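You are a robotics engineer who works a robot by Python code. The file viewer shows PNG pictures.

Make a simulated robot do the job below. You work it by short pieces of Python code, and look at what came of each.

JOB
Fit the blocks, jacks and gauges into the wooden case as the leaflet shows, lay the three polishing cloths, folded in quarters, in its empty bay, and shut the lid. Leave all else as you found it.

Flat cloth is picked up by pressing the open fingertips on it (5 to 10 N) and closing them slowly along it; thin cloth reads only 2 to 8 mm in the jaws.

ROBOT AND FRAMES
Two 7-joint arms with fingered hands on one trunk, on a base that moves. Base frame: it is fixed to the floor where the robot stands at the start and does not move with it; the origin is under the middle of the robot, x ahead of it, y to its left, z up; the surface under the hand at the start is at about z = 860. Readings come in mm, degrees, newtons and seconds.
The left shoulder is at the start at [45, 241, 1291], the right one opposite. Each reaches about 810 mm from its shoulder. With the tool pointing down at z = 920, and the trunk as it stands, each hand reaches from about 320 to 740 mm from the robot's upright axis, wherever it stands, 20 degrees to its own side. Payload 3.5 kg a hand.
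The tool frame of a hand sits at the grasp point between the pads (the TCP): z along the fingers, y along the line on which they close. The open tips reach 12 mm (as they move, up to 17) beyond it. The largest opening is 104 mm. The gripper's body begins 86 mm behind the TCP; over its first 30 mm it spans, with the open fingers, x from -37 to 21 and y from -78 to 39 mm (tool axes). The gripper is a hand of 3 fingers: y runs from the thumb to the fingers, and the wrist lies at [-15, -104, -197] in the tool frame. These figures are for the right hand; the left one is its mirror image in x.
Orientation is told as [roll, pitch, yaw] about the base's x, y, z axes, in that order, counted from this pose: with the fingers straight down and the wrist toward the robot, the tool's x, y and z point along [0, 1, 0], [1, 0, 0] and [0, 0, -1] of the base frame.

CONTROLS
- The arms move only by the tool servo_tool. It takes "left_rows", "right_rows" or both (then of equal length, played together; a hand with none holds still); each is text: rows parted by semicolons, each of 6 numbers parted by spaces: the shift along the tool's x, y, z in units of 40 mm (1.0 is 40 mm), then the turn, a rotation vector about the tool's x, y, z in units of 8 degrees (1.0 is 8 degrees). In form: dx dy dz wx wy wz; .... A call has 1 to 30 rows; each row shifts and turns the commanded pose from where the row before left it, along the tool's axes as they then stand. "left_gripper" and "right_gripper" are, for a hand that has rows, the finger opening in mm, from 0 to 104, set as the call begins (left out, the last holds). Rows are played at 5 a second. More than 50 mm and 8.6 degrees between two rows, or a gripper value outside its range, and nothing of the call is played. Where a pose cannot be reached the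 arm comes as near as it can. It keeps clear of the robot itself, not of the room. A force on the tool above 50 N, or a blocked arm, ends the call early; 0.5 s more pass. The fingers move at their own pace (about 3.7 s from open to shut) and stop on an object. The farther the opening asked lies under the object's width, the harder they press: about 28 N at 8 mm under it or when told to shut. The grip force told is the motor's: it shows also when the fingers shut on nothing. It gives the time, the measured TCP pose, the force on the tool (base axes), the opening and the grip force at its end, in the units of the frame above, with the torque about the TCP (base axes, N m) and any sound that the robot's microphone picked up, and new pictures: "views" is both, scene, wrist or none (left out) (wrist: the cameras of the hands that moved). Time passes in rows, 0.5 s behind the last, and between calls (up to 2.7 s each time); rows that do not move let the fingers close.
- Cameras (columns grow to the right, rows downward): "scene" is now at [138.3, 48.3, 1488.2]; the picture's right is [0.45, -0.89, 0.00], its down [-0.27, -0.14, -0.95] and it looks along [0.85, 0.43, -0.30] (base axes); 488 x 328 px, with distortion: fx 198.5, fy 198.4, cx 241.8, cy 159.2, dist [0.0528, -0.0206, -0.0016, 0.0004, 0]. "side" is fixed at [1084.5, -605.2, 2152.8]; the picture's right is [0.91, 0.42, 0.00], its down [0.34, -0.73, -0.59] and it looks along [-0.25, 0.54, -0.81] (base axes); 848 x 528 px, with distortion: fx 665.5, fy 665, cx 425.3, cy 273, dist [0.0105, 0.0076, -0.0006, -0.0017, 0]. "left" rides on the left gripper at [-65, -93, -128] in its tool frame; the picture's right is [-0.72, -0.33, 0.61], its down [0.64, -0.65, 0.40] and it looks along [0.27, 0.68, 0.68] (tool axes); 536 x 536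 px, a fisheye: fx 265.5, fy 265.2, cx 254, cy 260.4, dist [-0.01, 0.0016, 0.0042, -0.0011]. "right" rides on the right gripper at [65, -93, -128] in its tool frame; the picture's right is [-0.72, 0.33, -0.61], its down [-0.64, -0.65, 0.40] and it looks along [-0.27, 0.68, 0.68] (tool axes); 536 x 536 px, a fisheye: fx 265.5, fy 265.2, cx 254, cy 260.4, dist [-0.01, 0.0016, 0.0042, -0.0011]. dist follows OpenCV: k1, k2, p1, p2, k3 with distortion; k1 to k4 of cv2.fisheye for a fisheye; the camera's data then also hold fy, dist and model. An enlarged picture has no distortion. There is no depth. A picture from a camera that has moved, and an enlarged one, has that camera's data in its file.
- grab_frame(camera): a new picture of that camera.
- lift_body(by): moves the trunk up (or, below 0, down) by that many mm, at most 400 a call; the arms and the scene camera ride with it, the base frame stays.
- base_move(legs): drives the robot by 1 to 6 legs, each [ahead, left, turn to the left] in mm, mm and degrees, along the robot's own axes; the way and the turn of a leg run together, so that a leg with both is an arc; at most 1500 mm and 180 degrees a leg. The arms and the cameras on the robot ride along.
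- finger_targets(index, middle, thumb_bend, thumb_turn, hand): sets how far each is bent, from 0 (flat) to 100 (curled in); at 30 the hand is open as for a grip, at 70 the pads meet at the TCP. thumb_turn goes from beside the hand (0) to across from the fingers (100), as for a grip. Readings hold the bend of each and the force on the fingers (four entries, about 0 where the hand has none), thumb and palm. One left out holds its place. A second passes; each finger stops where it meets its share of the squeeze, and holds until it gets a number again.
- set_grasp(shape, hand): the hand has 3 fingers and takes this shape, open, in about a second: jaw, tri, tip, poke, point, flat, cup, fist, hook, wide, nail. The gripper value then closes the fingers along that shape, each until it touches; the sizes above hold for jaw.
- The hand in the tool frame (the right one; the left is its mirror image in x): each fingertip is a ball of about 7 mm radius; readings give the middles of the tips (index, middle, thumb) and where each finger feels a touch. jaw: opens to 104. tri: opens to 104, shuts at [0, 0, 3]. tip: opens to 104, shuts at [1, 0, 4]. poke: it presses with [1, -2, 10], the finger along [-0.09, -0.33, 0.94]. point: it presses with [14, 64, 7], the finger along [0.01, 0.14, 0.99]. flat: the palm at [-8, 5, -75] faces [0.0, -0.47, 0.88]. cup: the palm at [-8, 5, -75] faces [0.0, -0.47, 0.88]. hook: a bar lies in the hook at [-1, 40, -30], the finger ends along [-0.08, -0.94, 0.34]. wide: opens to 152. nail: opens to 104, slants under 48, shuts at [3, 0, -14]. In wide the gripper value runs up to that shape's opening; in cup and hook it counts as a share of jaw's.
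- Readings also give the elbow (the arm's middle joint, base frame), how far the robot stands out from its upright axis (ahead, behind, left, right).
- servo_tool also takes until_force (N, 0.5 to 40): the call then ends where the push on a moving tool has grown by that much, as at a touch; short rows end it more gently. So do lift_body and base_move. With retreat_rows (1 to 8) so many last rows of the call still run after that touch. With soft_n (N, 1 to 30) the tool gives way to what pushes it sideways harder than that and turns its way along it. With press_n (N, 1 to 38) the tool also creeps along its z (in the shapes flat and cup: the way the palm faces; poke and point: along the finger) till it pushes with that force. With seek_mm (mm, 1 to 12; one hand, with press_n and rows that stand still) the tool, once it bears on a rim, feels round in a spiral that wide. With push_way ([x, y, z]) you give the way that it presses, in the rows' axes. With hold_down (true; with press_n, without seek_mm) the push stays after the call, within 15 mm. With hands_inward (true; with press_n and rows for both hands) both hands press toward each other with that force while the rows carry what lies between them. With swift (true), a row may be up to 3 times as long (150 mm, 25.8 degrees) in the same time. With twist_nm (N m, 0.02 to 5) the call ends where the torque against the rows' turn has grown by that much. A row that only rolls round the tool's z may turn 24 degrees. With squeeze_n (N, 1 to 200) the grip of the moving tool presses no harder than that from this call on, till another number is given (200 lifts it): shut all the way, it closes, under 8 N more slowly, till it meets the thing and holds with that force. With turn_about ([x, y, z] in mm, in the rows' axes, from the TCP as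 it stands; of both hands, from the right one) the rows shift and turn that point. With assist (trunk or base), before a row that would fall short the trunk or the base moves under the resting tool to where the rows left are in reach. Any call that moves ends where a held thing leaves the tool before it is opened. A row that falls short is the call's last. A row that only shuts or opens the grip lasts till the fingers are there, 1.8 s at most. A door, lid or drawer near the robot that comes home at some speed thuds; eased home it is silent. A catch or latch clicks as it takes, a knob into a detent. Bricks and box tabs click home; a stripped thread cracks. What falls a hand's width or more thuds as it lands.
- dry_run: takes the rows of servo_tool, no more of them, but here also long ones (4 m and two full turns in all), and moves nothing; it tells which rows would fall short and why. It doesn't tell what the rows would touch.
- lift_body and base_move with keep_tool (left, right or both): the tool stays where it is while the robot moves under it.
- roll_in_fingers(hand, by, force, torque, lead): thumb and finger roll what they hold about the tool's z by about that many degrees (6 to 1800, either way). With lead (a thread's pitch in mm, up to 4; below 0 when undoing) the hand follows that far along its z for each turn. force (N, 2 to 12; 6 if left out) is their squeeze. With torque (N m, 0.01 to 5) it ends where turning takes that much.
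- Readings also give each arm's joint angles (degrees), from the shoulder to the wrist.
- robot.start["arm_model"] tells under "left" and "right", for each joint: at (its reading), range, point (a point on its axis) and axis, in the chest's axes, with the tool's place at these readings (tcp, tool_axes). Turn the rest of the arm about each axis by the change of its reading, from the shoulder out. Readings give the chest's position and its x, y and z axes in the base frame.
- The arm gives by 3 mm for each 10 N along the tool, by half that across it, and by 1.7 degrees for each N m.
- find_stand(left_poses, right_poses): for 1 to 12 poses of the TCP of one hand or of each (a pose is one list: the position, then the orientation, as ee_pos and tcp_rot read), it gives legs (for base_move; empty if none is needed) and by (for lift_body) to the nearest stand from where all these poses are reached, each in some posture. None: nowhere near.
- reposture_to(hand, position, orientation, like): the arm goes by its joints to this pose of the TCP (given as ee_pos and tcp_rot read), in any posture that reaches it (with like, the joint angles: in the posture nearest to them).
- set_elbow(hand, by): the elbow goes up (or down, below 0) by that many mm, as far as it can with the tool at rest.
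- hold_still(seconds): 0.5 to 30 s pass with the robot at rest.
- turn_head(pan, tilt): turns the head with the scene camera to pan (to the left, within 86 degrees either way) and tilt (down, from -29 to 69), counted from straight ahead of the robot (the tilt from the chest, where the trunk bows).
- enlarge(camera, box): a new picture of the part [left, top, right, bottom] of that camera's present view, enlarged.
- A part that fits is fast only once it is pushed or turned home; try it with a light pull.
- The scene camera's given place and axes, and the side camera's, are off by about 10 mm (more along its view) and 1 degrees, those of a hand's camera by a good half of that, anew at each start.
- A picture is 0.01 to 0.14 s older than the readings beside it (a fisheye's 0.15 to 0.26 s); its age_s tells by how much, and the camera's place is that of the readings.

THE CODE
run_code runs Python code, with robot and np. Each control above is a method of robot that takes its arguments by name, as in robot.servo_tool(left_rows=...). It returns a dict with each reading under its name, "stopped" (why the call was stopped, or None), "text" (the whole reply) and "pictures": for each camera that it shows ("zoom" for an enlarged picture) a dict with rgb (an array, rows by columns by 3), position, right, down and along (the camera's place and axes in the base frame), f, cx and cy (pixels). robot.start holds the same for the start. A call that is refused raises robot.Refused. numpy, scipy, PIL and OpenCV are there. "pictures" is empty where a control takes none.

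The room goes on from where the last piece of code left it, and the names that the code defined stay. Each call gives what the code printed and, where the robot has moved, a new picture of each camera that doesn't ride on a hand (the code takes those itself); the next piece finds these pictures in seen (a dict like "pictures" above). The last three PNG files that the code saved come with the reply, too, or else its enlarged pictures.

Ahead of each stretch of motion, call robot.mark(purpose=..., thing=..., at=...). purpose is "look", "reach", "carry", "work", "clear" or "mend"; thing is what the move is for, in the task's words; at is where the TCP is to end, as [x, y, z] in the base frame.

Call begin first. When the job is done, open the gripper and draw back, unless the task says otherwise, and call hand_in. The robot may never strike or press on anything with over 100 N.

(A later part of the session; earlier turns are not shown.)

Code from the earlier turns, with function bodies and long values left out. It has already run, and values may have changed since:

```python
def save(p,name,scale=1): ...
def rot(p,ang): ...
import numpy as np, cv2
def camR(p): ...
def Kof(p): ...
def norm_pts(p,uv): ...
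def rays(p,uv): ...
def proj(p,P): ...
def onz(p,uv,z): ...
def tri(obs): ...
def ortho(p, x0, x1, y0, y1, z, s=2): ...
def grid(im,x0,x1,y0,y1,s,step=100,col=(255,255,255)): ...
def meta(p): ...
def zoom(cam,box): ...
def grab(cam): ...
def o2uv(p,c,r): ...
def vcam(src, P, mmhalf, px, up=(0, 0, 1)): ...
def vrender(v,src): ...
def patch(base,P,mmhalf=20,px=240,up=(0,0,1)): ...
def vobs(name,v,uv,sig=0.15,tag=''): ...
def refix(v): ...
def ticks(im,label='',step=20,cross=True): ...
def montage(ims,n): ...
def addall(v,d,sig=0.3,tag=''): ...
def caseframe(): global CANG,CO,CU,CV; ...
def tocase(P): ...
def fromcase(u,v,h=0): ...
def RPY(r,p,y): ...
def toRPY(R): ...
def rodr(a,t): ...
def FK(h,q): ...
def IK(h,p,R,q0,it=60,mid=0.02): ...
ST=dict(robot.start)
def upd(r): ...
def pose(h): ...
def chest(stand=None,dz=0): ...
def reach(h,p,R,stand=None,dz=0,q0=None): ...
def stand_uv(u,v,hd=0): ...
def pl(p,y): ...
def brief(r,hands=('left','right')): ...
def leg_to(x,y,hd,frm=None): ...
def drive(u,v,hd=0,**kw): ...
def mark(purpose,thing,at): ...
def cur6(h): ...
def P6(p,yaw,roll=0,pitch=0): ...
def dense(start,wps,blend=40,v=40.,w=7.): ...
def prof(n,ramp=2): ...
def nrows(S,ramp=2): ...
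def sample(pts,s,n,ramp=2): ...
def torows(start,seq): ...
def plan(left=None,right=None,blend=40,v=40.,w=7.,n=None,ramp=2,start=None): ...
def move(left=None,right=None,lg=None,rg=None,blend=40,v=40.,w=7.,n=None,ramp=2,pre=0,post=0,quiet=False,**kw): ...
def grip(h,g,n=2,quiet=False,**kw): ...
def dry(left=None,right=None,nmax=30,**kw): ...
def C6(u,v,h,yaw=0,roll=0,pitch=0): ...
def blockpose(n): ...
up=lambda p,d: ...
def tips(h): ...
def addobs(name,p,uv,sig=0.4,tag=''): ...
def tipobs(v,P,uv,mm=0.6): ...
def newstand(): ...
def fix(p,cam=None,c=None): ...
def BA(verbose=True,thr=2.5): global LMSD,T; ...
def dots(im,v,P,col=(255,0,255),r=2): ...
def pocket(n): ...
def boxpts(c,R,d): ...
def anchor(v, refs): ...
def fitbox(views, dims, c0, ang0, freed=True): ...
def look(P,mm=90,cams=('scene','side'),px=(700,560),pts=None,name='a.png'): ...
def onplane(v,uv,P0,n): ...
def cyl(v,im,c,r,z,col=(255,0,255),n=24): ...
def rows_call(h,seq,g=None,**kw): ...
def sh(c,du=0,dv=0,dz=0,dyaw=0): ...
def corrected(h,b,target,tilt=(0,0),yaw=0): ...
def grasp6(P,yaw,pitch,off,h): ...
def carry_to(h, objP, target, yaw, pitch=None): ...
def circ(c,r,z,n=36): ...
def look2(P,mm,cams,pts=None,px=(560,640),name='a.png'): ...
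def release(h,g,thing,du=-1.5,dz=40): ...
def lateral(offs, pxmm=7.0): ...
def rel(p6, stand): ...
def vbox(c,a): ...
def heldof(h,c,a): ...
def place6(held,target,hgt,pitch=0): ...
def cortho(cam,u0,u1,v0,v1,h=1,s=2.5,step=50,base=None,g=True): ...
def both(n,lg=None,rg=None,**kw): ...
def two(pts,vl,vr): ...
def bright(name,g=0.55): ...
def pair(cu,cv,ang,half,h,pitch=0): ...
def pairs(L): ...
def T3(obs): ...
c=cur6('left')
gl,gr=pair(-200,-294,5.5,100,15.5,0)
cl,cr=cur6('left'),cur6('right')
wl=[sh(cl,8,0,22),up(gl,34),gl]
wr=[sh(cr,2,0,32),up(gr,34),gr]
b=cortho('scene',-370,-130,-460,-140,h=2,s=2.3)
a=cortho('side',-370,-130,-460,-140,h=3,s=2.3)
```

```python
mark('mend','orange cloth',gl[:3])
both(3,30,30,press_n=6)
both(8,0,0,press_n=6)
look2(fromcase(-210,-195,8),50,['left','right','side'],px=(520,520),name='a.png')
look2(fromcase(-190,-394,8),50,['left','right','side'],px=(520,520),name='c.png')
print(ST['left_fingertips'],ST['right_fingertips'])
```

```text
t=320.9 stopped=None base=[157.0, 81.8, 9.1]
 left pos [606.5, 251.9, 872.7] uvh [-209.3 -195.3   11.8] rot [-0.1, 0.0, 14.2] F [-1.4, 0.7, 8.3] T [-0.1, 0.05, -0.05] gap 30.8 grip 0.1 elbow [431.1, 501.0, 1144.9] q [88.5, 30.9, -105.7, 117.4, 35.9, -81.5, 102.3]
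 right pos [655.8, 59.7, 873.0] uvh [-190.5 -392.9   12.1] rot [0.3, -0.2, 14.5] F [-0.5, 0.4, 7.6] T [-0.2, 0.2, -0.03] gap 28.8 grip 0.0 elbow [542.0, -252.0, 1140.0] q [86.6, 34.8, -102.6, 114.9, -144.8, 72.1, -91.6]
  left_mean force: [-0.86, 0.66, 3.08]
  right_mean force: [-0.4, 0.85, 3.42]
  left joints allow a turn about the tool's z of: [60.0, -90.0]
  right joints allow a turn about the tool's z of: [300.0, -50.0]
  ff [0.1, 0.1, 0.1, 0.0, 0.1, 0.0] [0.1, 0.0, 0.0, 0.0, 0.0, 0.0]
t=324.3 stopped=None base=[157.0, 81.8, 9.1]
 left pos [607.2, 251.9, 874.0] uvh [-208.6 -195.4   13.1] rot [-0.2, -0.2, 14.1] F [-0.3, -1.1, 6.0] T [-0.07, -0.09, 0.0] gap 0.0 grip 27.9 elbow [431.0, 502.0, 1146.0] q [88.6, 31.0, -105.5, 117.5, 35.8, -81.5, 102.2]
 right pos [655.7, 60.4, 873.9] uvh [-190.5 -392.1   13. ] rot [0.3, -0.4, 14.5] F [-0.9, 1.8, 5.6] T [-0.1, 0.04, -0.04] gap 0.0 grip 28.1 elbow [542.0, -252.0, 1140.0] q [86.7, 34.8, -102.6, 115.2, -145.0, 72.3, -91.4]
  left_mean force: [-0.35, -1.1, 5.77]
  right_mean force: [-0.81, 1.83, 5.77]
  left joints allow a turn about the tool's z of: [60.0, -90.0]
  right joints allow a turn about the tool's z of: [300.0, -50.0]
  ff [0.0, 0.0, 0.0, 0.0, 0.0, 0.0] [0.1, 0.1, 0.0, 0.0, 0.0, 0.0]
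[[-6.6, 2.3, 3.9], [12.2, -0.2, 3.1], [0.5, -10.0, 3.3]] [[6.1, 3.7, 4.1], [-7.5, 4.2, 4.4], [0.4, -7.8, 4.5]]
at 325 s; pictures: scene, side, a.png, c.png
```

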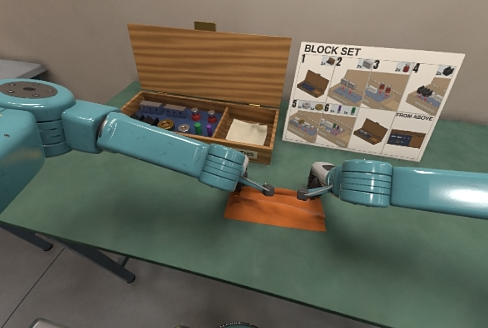

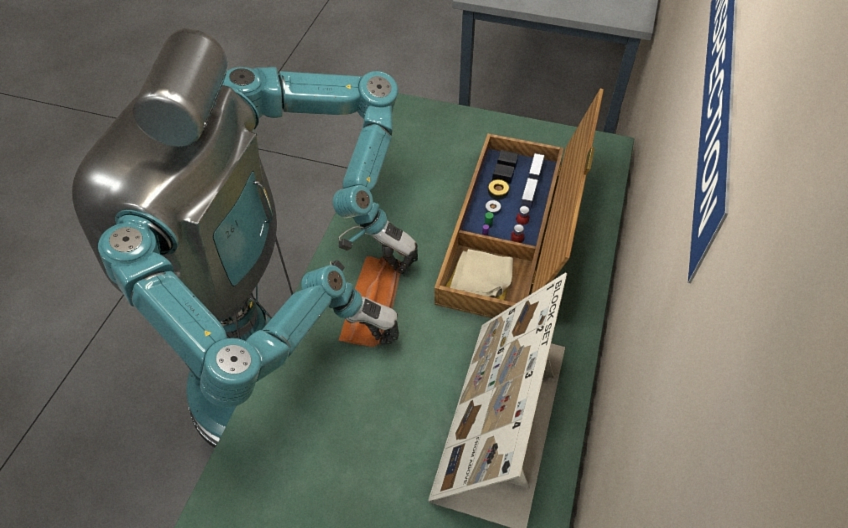

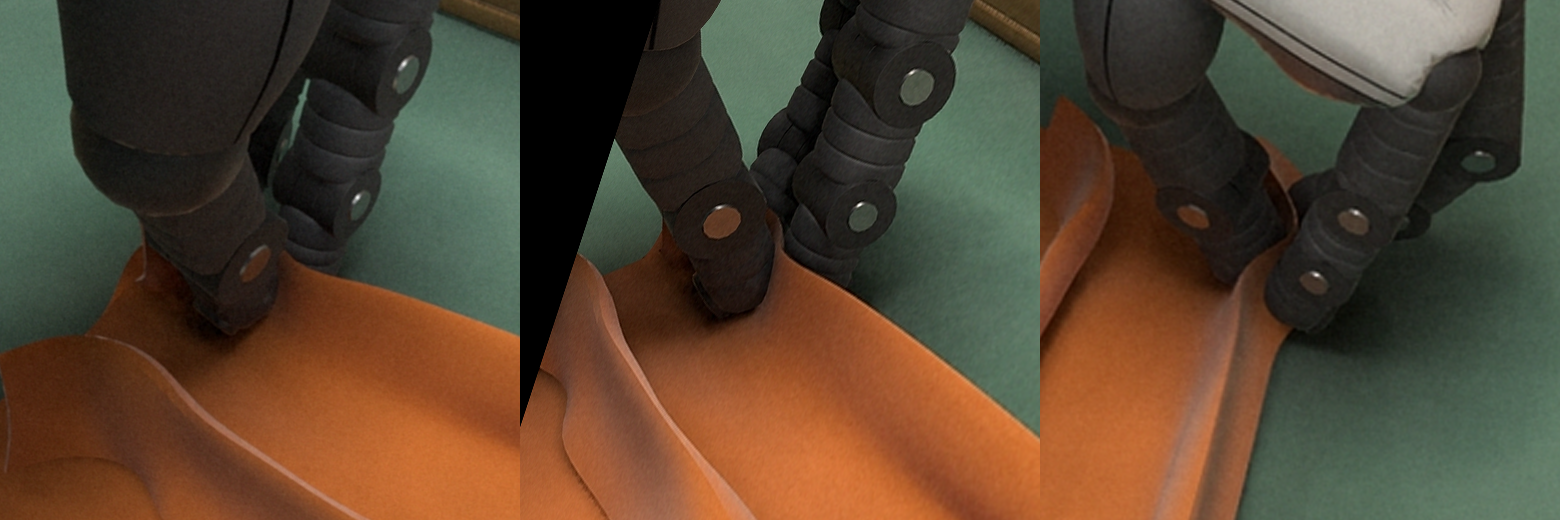

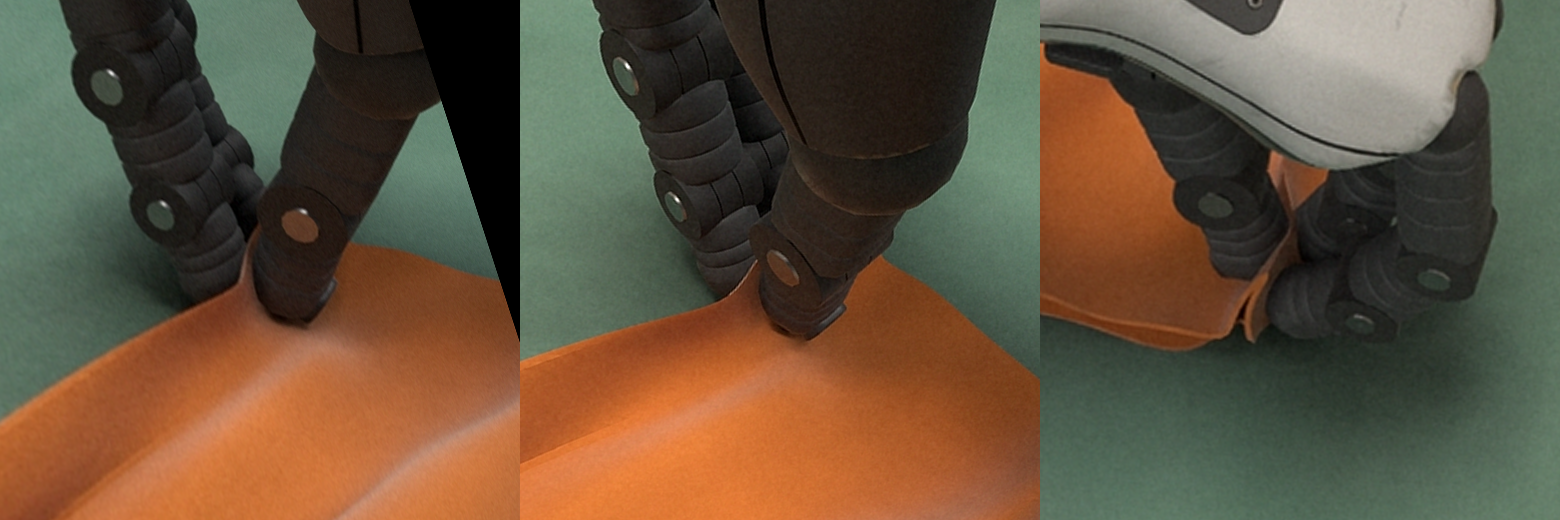

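```python
P=pairs([(-206,-293.7,5,99.5,55,4),(-255,-293,2,100,115,11),(-325,-293,0,100,140,15)])
mark('mend','orange cloth',P['left'][-1][:3])
move(**P,v=20,w=4,blend=30)
robot.hold_still(seconds=0.5) if False else None
look2(fromcase(-325,-293,70),150,['scene','side'],px=(760,760))
look2(fromcase(-325,-293,70),130,['left','right'],px=(760,760),name='b.png')
```

```text
rows 13 t=328.5 stopped=None base=[157.0, 81.8, 9.1]
 left pos [491.5, 235.6, 997.6] uvh [-325.5 -193.5  136.7] rot [0.1, 14.7, 9.4] F [0.5, -1.0, -0.8] T [-0.13, -0.01, -0.05] gap 0.0 grip 27.9 elbow [420.0, 521.0, 1220.0] q [102.8, 35.6, -90.6, 136.9, 72.7, -93.1, 101.1]
 right pos [523.9, 38.4, 997.8] uvh [-324.1 -393.4  136.9] rot [-0.2, 15.1, 8.9] F [0.0, 3.2, 0.1] T [-0.16, 0.07, -0.04] gap 0.0 grip 27.5 elbow [546.0, -255.0, 1212.0] q [100.9, 35.7, -88.7, 136.5, -107.4, 94.5, -79.8]
  left joints allow a turn about the tool's z of: [250.0, -120.0]
  right joints allow a turn about the tool's z of: [300.0, -60.0]
at 330 s; pictures: scene, side, a.png, b.png
```

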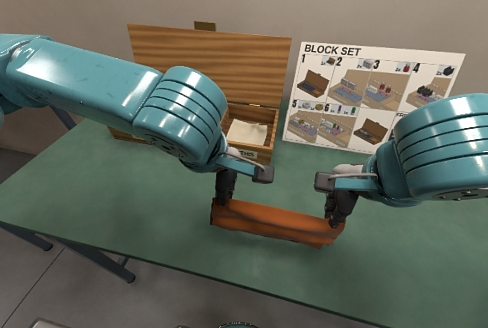

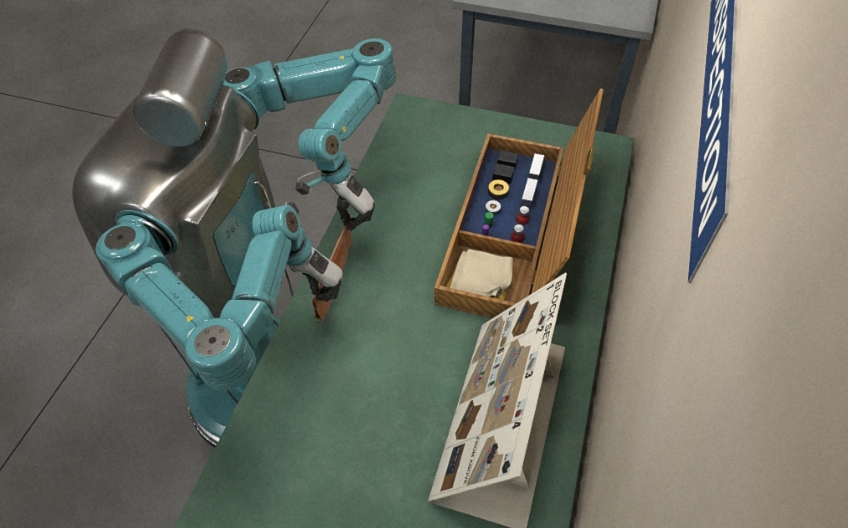

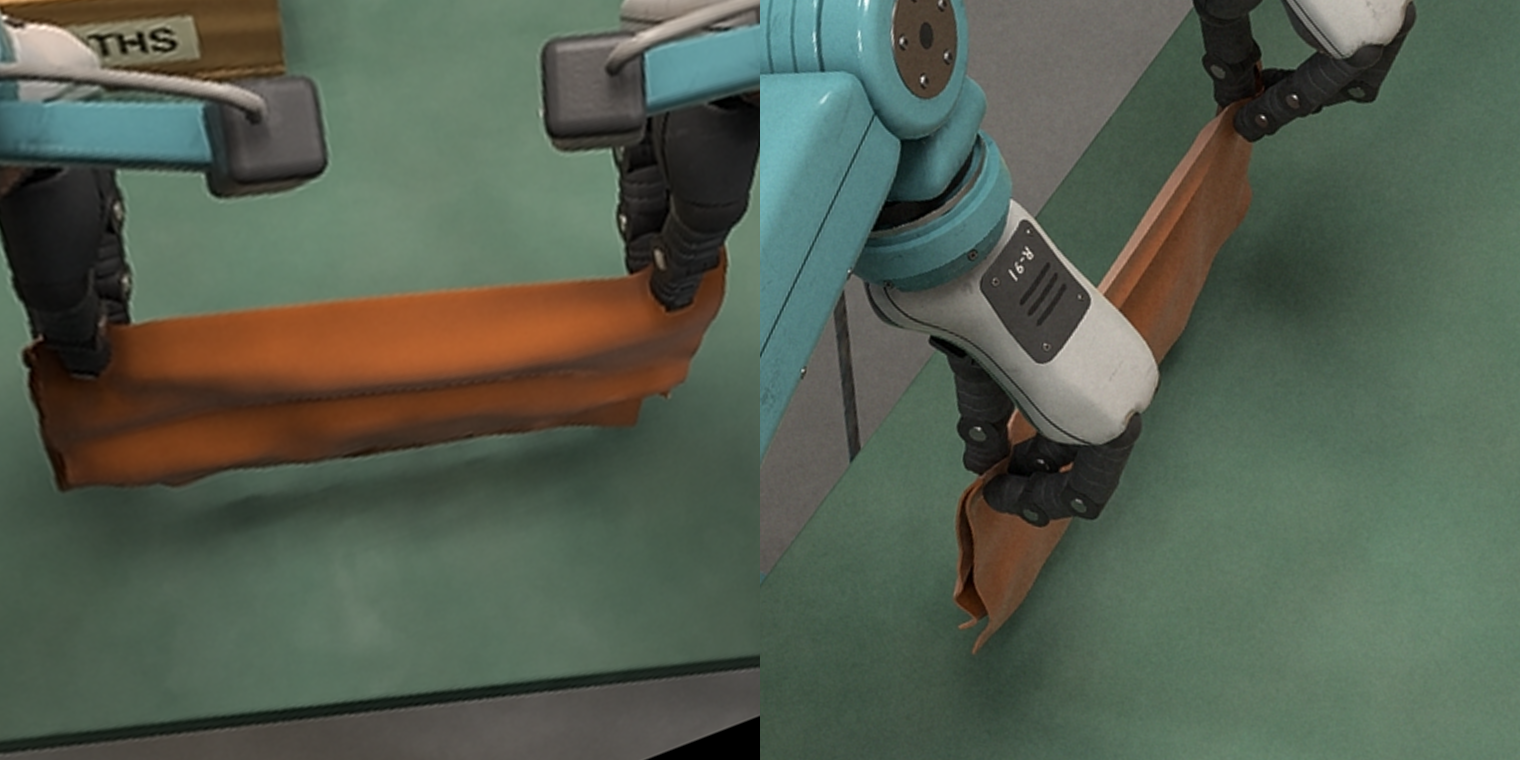

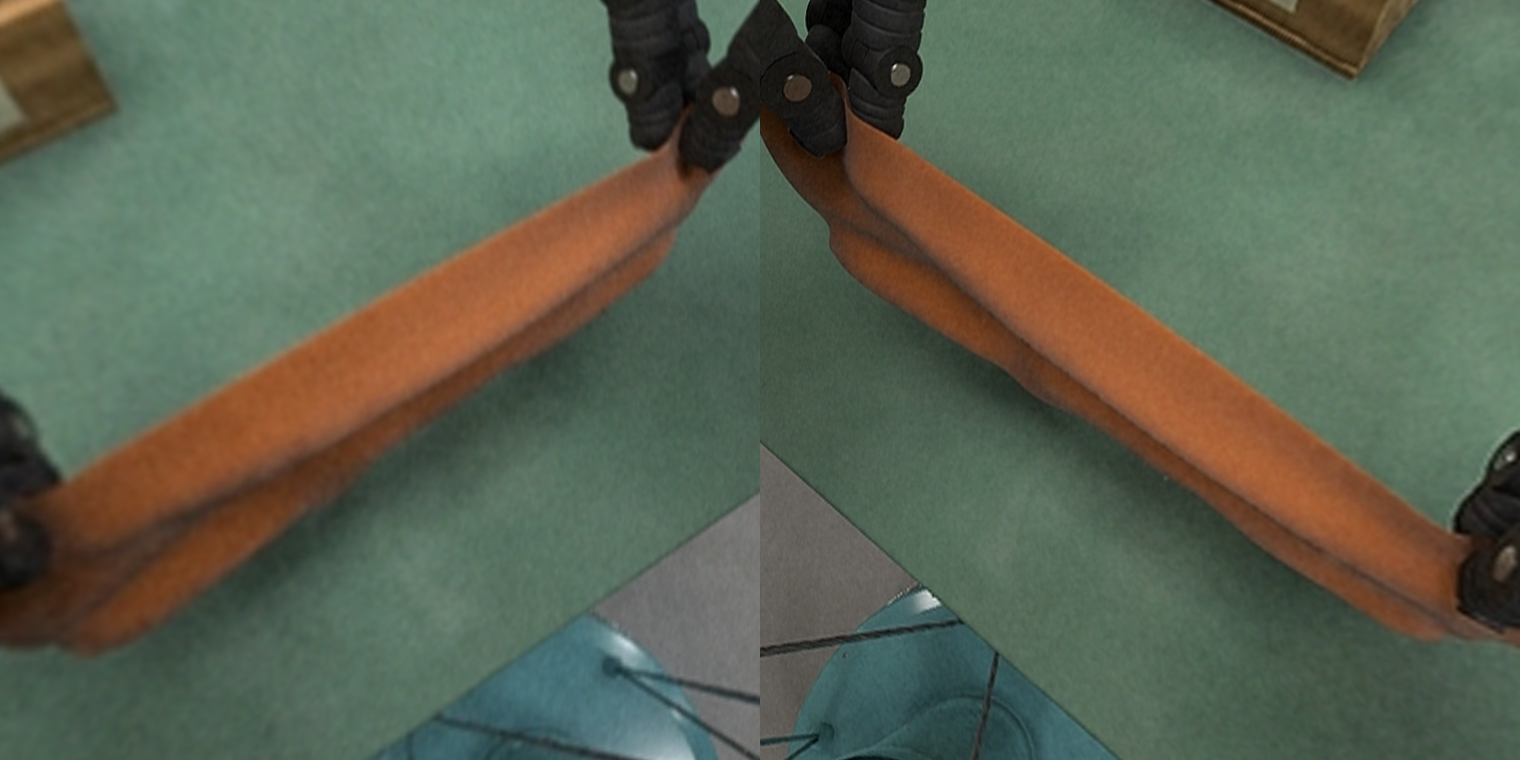

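```python
P=pairs([(-314,-293,0,99.3,120,15),(-258,-293,0,99.3,98,15),(-220,-293,0,99.3,60,14),(-194,-293,0,99.3,25,12),(-182,-293,0,99.3,17,10)])
mark('work','orange cloth',P['left'][-1][:3])
move(**P,v=15,blend=20)
look2(fromcase(-240,-293,10),150,['scene','side'],px=(760,760))
b=cortho('scene',-350,-130,-460,-140,h=2,s=2.3); a=cortho('side',-350,-130,-460,-140,h=3,s=2.3)
save(np.hstack([a,b]),'b.png')
```

```text
rows 15 t=333.1 stopped=None base=[157.0, 81.8, 9.1]
 left pos [632.4, 257.5, 876.8] uvh [-182.9 -193.8   15.9] rot [-0.2, 10.5, 8.8] F [-0.7, 0.2, 0.9] T [-0.22, -0.12, -0.07] gap 0.0 grip 28.1 elbow [432.0, 501.0, 1151.0] q [89.0, 31.0, -99.7, 105.3, 52.2, -73.2, 82.4]
 right pos [663.2, 61.3, 877.4] uvh [-183.  -392.4   16.5] rot [0.2, 10.3, 9.1] F [-0.5, 2.7, 0.1] T [-0.21, -0.04, -0.06] gap 0.0 grip 27.4 elbow [550.0, -234.0, 1149.0] q [88.5, 31.3, -99.1, 105.8, -128.4, 73.9, -97.1]
  left joints allow a turn about the tool's z of: [140.0, -120.0]
  right joints allow a turn about the tool's z of: [130.0, -50.0]
at 334 s; pictures: scene, side, a.png, b.png
```

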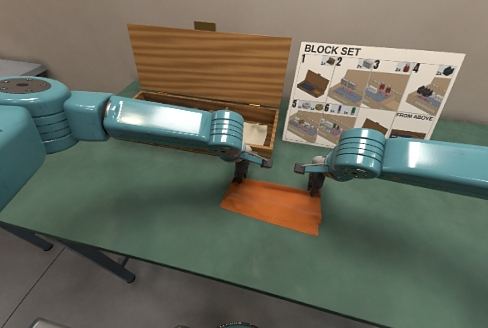

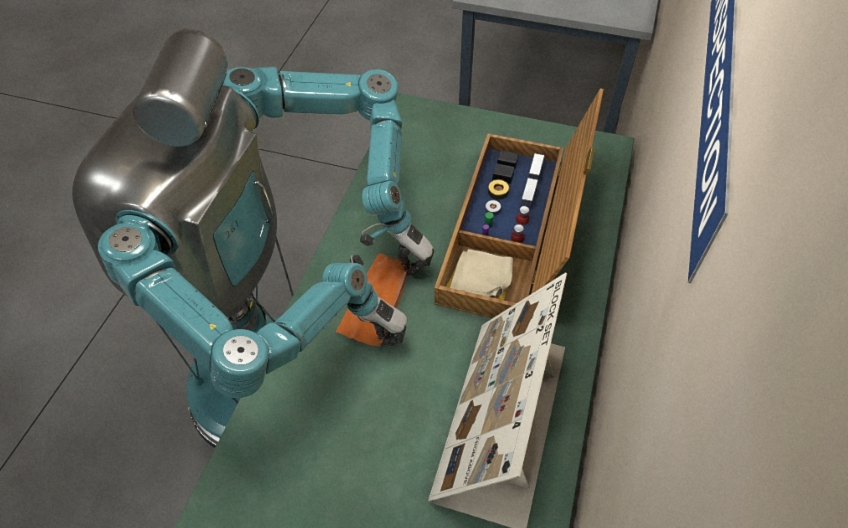

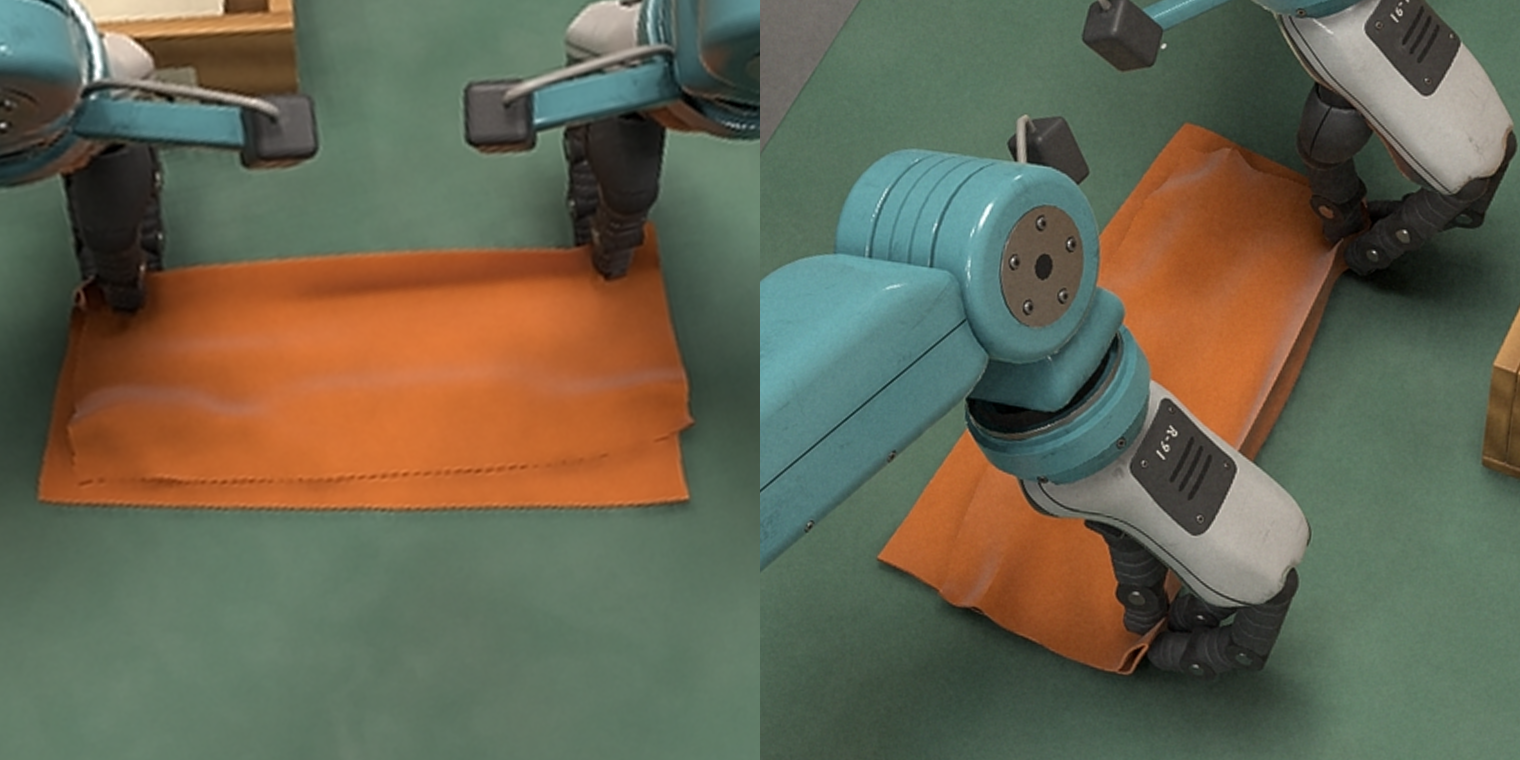

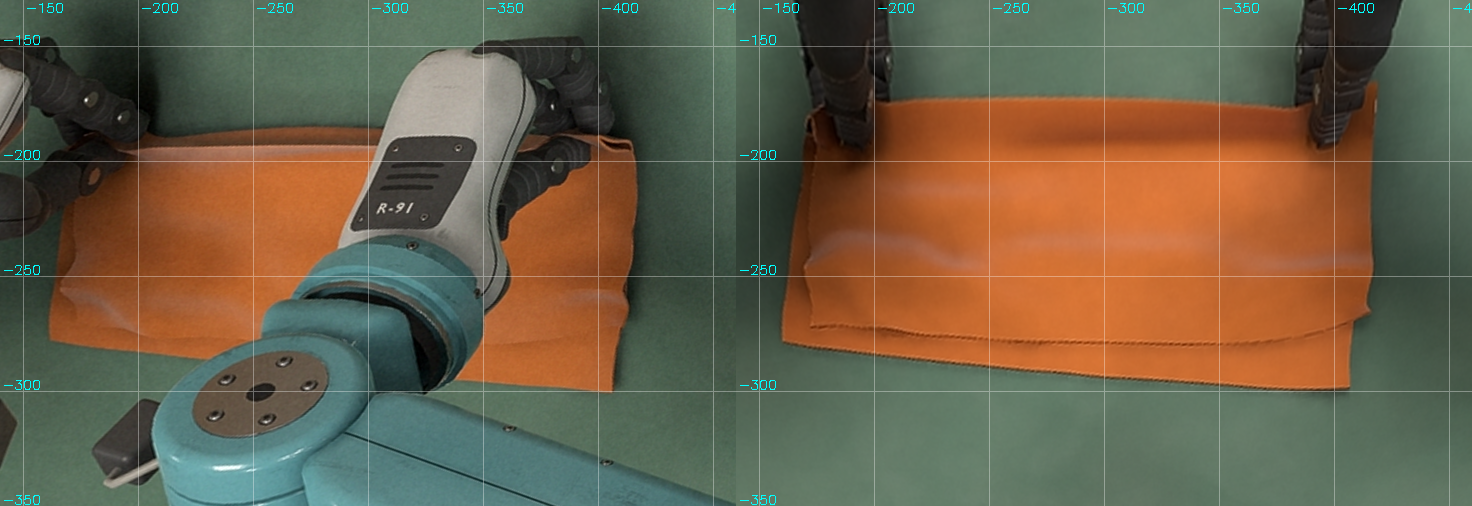

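```python
cl,cr=cur6('left'),cur6('right')
mark('clear','orange cloth',up(cl,45)[:3])
def two(seql,seqr,lg=None,rg=None,**kw):
    a=dict(left_rows='; '.join(torows(cur6('left'),[np.array(s,float) for s in seql])),right_rows='; '.join(torows(cur6('right'),[np.array(s,float) for s in seqr])))
    if lg is not None: a['left_gripper']=lg
    if rg is not None: a['right_gripper']=rg
    r=upd(robot.servo_tool(**a,**kw)); brief(r); return r
st=[(1,0.5),(3,1.5),(5,3),(7,5),(8,8),(9,16),(9,30),(8,45)]
two([sh(cl,a,0,b) for a,b in st],[sh(cr,a,0,b) for a,b in st],34,34)
look2(fromcase(-240,-293,10),150,['scene','side'],px=(760,760))
b=cortho('scene',-350,-130,-460,-140,h=2,s=2.3); a=cortho('side',-350,-130,-460,-140,h=3,s=2.3)
save(np.hstack([a,b]),'b.png')
look2(fromcase(-230,-293,10),130,['left','right'],px=(760,760),name='c.png')
```

```text
t=336.3 stopped=None base=[157.0, 81.8, 9.1]
 left pos [639.7, 258.5, 922.0] uvh [-175.5 -194.    61.1] rot [-0.1, 10.5, 8.8] F [0.1, 1.2, -1.3] T [-0.19, -0.06, -0.08] gap 33.8 grip 0.0 elbow [433.0, 504.0, 1176.0] q [94.0, 31.5, -97.4, 106.1, 58.2, -76.0, 80.0]
 right pos [671.4, 61.6, 922.4] uvh [-174.8 -393.4   61.5] rot [0.2, 10.3, 9.0] F [0.3, 0.4, -0.9] T [-0.04, 0.03, -0.02] gap 34.8 grip 0.1 elbow [552.0, -236.0, 1172.0] q [93.1, 31.9, -96.1, 106.5, -122.6, 77.0, -99.9]
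  left joints allow a turn about the tool's z of: [140.0, -120.0]
  right joints allow a turn about the tool's z of: [120.0, -50.0]
at 336 s; pictures: scene, side, a.png, b.png, c.png
```

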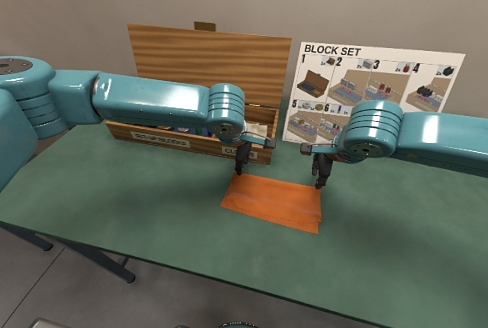

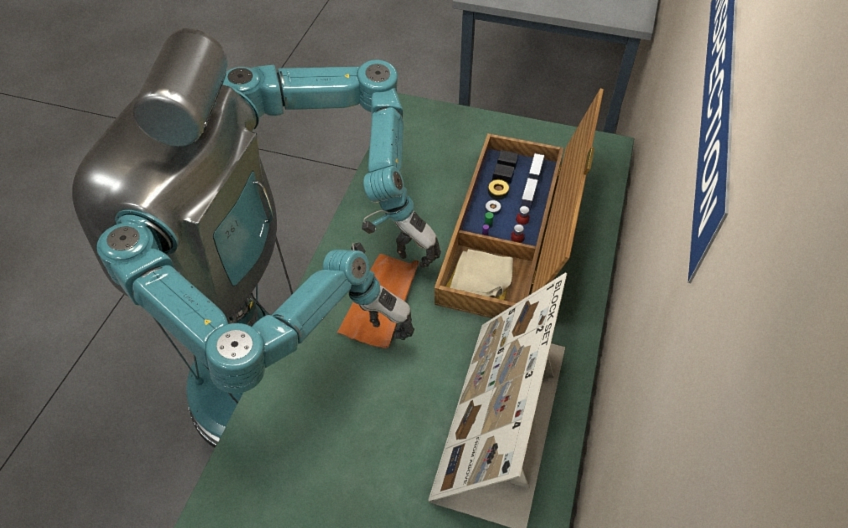

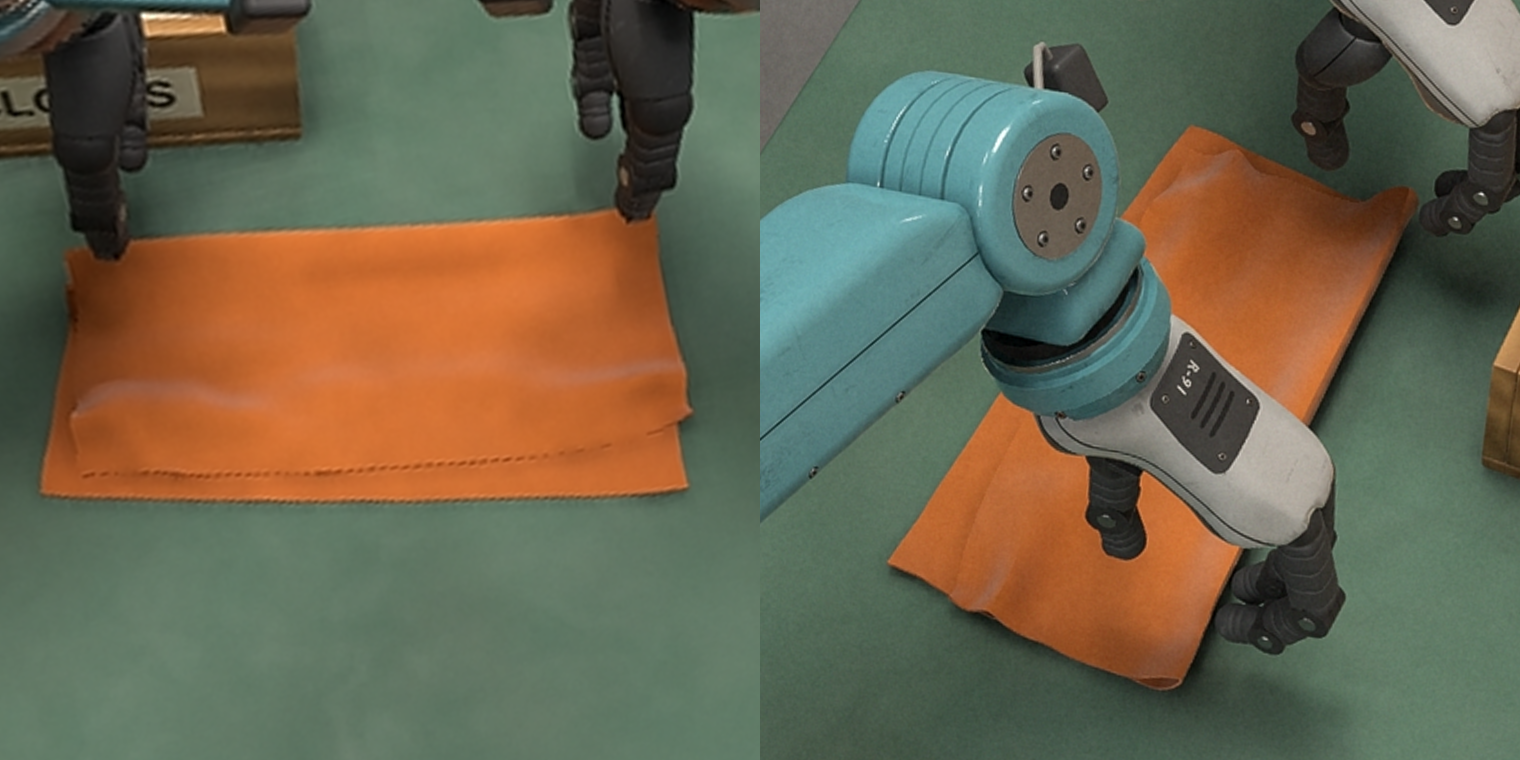

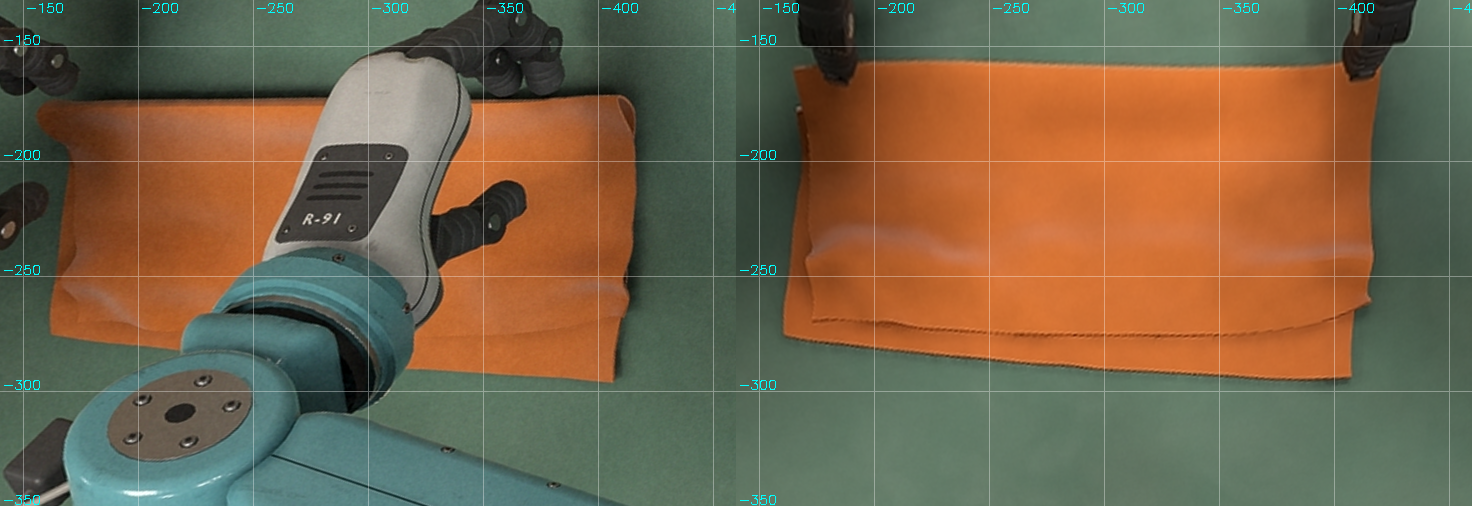

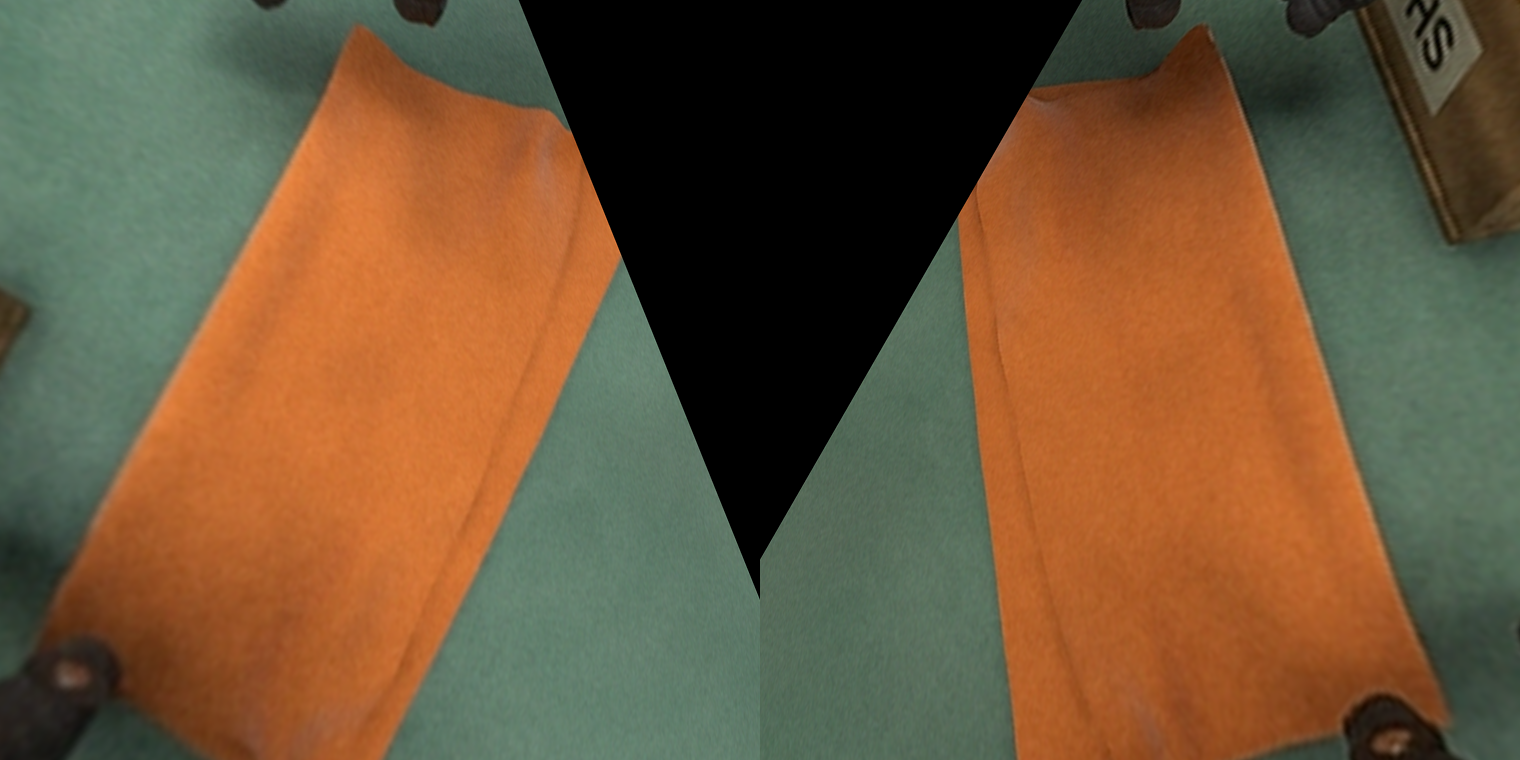

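```python
g=C6(-228,-290,16,-91.5)
wl=[C6(-205,-235,85,-45,0,4),up(g,35),g]
wr=[C6(-215,-480,100,0,0,5),C6(-260,-570,125,0,0,0)]
dry(left=wl,right=wr,nmax=25)
mark('reach','orange cloth',g[:3])
move(left=wl,right=wr,lg=34,v=24,w=7.5,blend=22)
look2(fromcase(-228,-290,5),70,['left','scene','side'],px=(520,520),name='a.png')
print([tocase(t) for t in tips('left')])
```

```text
left waypoints at rows [11, 22, 26]
right waypoints at rows [12, 24]
every row is in reach
left fingertips at the last pose, as now bent (base frame): [[600.0, 131.0, 872.0], [617.0, 133.0, 872.0], [600.0, 181.0, 873.0]]
right fingertips at the last pose, as now bent (base frame): [[638.0, -116.0, 982.0], [641.0, -132.0, 983.0], [590.0, -129.0, 983.0]]
rows 16 t=339.9 stopped=None base=[157.0, 81.8, 9.1]
 left pos [603.1, 155.6, 875.5] uvh [-227.7 -289.9   14.6] rot [0.1, 0.4, -82.6] F [-0.3, 0.6, -0.6] T [-0.12, -0.05, 0.04] gap 33.8 grip 0.1 elbow [443.0, 480.0, 1134.0] q [85.9, 26.4, -97.0, 93.3, 97.5, -45.8, -32.3]
 right pos [614.6, -124.9, 986.0] uvh [-259.9 -568.8  125.1] rot [0.0, 0.0, 9.0] F [0.1, 0.0, 0.3] T [0.0, 0.04, 0.01] gap 34.8 grip 0.1 elbow [405.0, -414.0, 1194.0] q [98.1, 76.8, -93.5, 140.7, -126.8, 73.0, -110.1]
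  left joints allow a turn about the tool's z of: [140.0, -190.0]
  right joints allow a turn about the tool's z of: [310.0, -40.0]
[array([-234.1, -313.9,   10. ]), array([-217.8, -313.7,    9.9]), array([-227.3, -264. ,   12.2])]
at 340 s; pictures: scene, side, a.png
```

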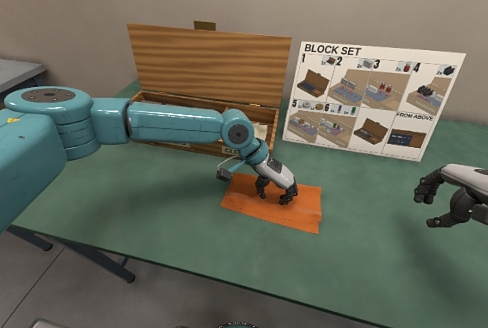

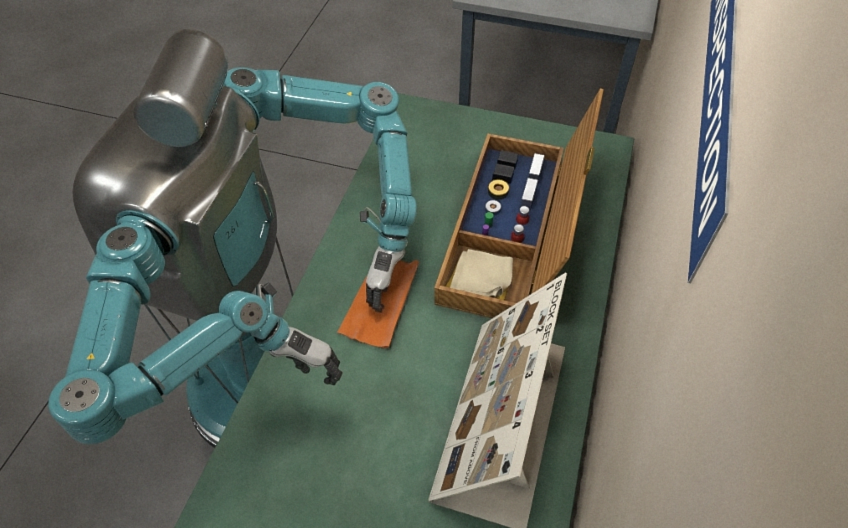

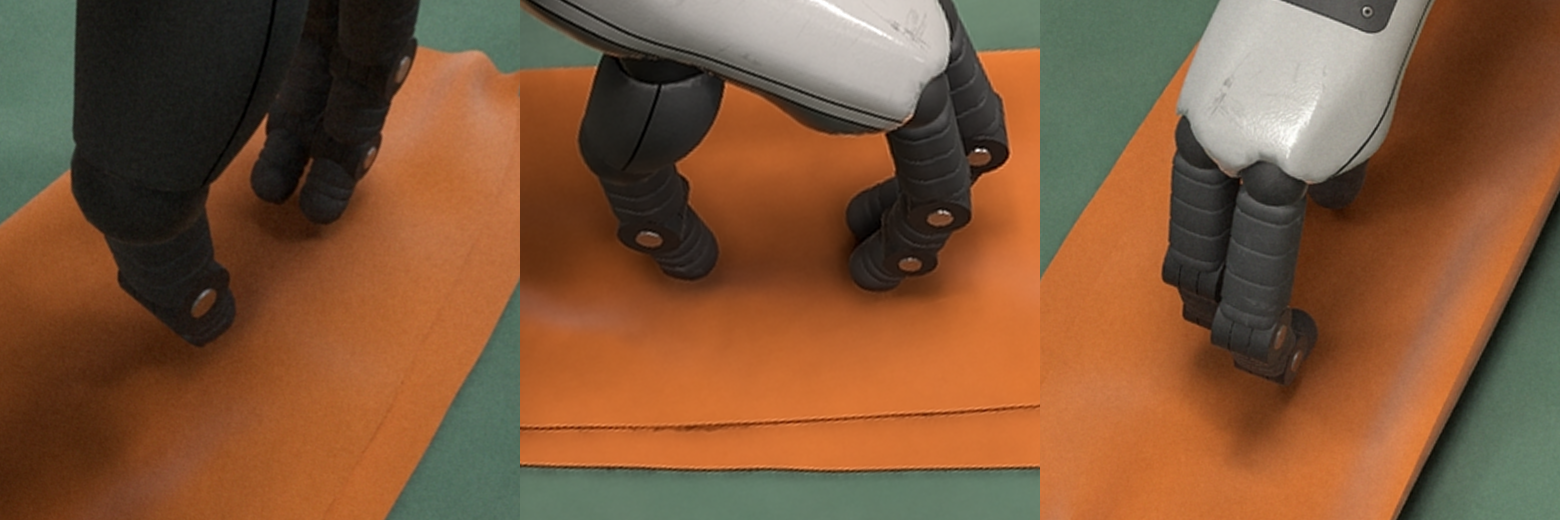

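```python
mark('work','orange cloth',g[:3])
grip('left',34,n=3,press_n=7.5)
grip('left',0,n=8,press_n=7.5)
c=cur6('left')
mark('work','orange cloth',C6(-215,-240,160,-50)[:3])
move(left=[up(c,50),C6(-225,-282,125,-85),C6(-212,-235,160,-50)],v=20,w=6,blend=25)
look2(fromcase(-212,-235,100),100,['scene','side','right'],px=(520,620),name='a.png')
look2(fromcase(-212,-235,100),100,['left'],px=(620,620),name='b.png')
```

```text
t=340.7 stopped=None base=[157.0, 81.8, 9.1]
 left pos [603.1, 154.9, 873.1] uvh [-227.8 -290.6   12.2] rot [0.2, 0.1, -82.6] F [-1.3, 0.5, 9.0] T [-0.13, 0.0, -0.02] gap 33.8 grip 0.0 elbow [442.0, 480.0, 1132.0] q [85.3, 26.3, -96.9, 93.1, 97.2, -45.4, -32.7]
  left_mean force: [-0.81, 0.53, 3.9]
  right_mean force: [0.03, 0.02, 0.14]
  left joints allow a turn about the tool's z of: [140.0, -190.0]
  tips [[-5.8, 24.2, 4.5], [10.5, 23.5, 4.6], [-0.3, -25.9, 2.6]] ff [0.0, 0.0, 0.1, 0.0, 0.0, 0.0]
t=344.1 stopped=None base=[157.0, 81.8, 9.1]
 left pos [603.6, 155.6, 873.2] uvh [-227.2 -290.    12.3] rot [0.2, 0.3, -82.5] F [0.0, 0.8, 7.3] T [0.07, 0.12, -0.07] gap 0.0 grip 27.9 elbow [442.0, 479.0, 1132.0] q [85.5, 26.2, -96.8, 93.0, 97.2, -45.7, -32.5]
  left_mean force: [0.09, 0.81, 7.29]
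  right_mean force: [0.0, -0.01, 0.17]
  left joints allow a turn about the tool's z of: [140.0, -190.0]
  tips [[-5.2, 3.1, 4.5], [11.9, 0.5, 1.4], [0.1, -9.0, 3.0]] ff [0.0, 0.0, 0.1, 0.0, 0.1, 0.0]
rows 14 t=347.4 stopped=None base=[157.0, 81.8, 9.1]
 left pos [609.8, 212.4, 1016.1] uvh [-212.2 -234.9  155.2] rot [-0.3, 0.1, -40.9] F [-0.8, 0.1, -0.8] T [-0.04, -0.16, 0.01] gap 0.0 grip 28.1 elbow [405.0, 537.0, 1230.0] q [106.4, 39.6, -96.8, 116.0, 76.7, -53.3, 32.7]
  left joints allow a turn about the tool's z of: [180.0, -150.0]
at 348 s; pictures: scene, side, a.png, b.png
```

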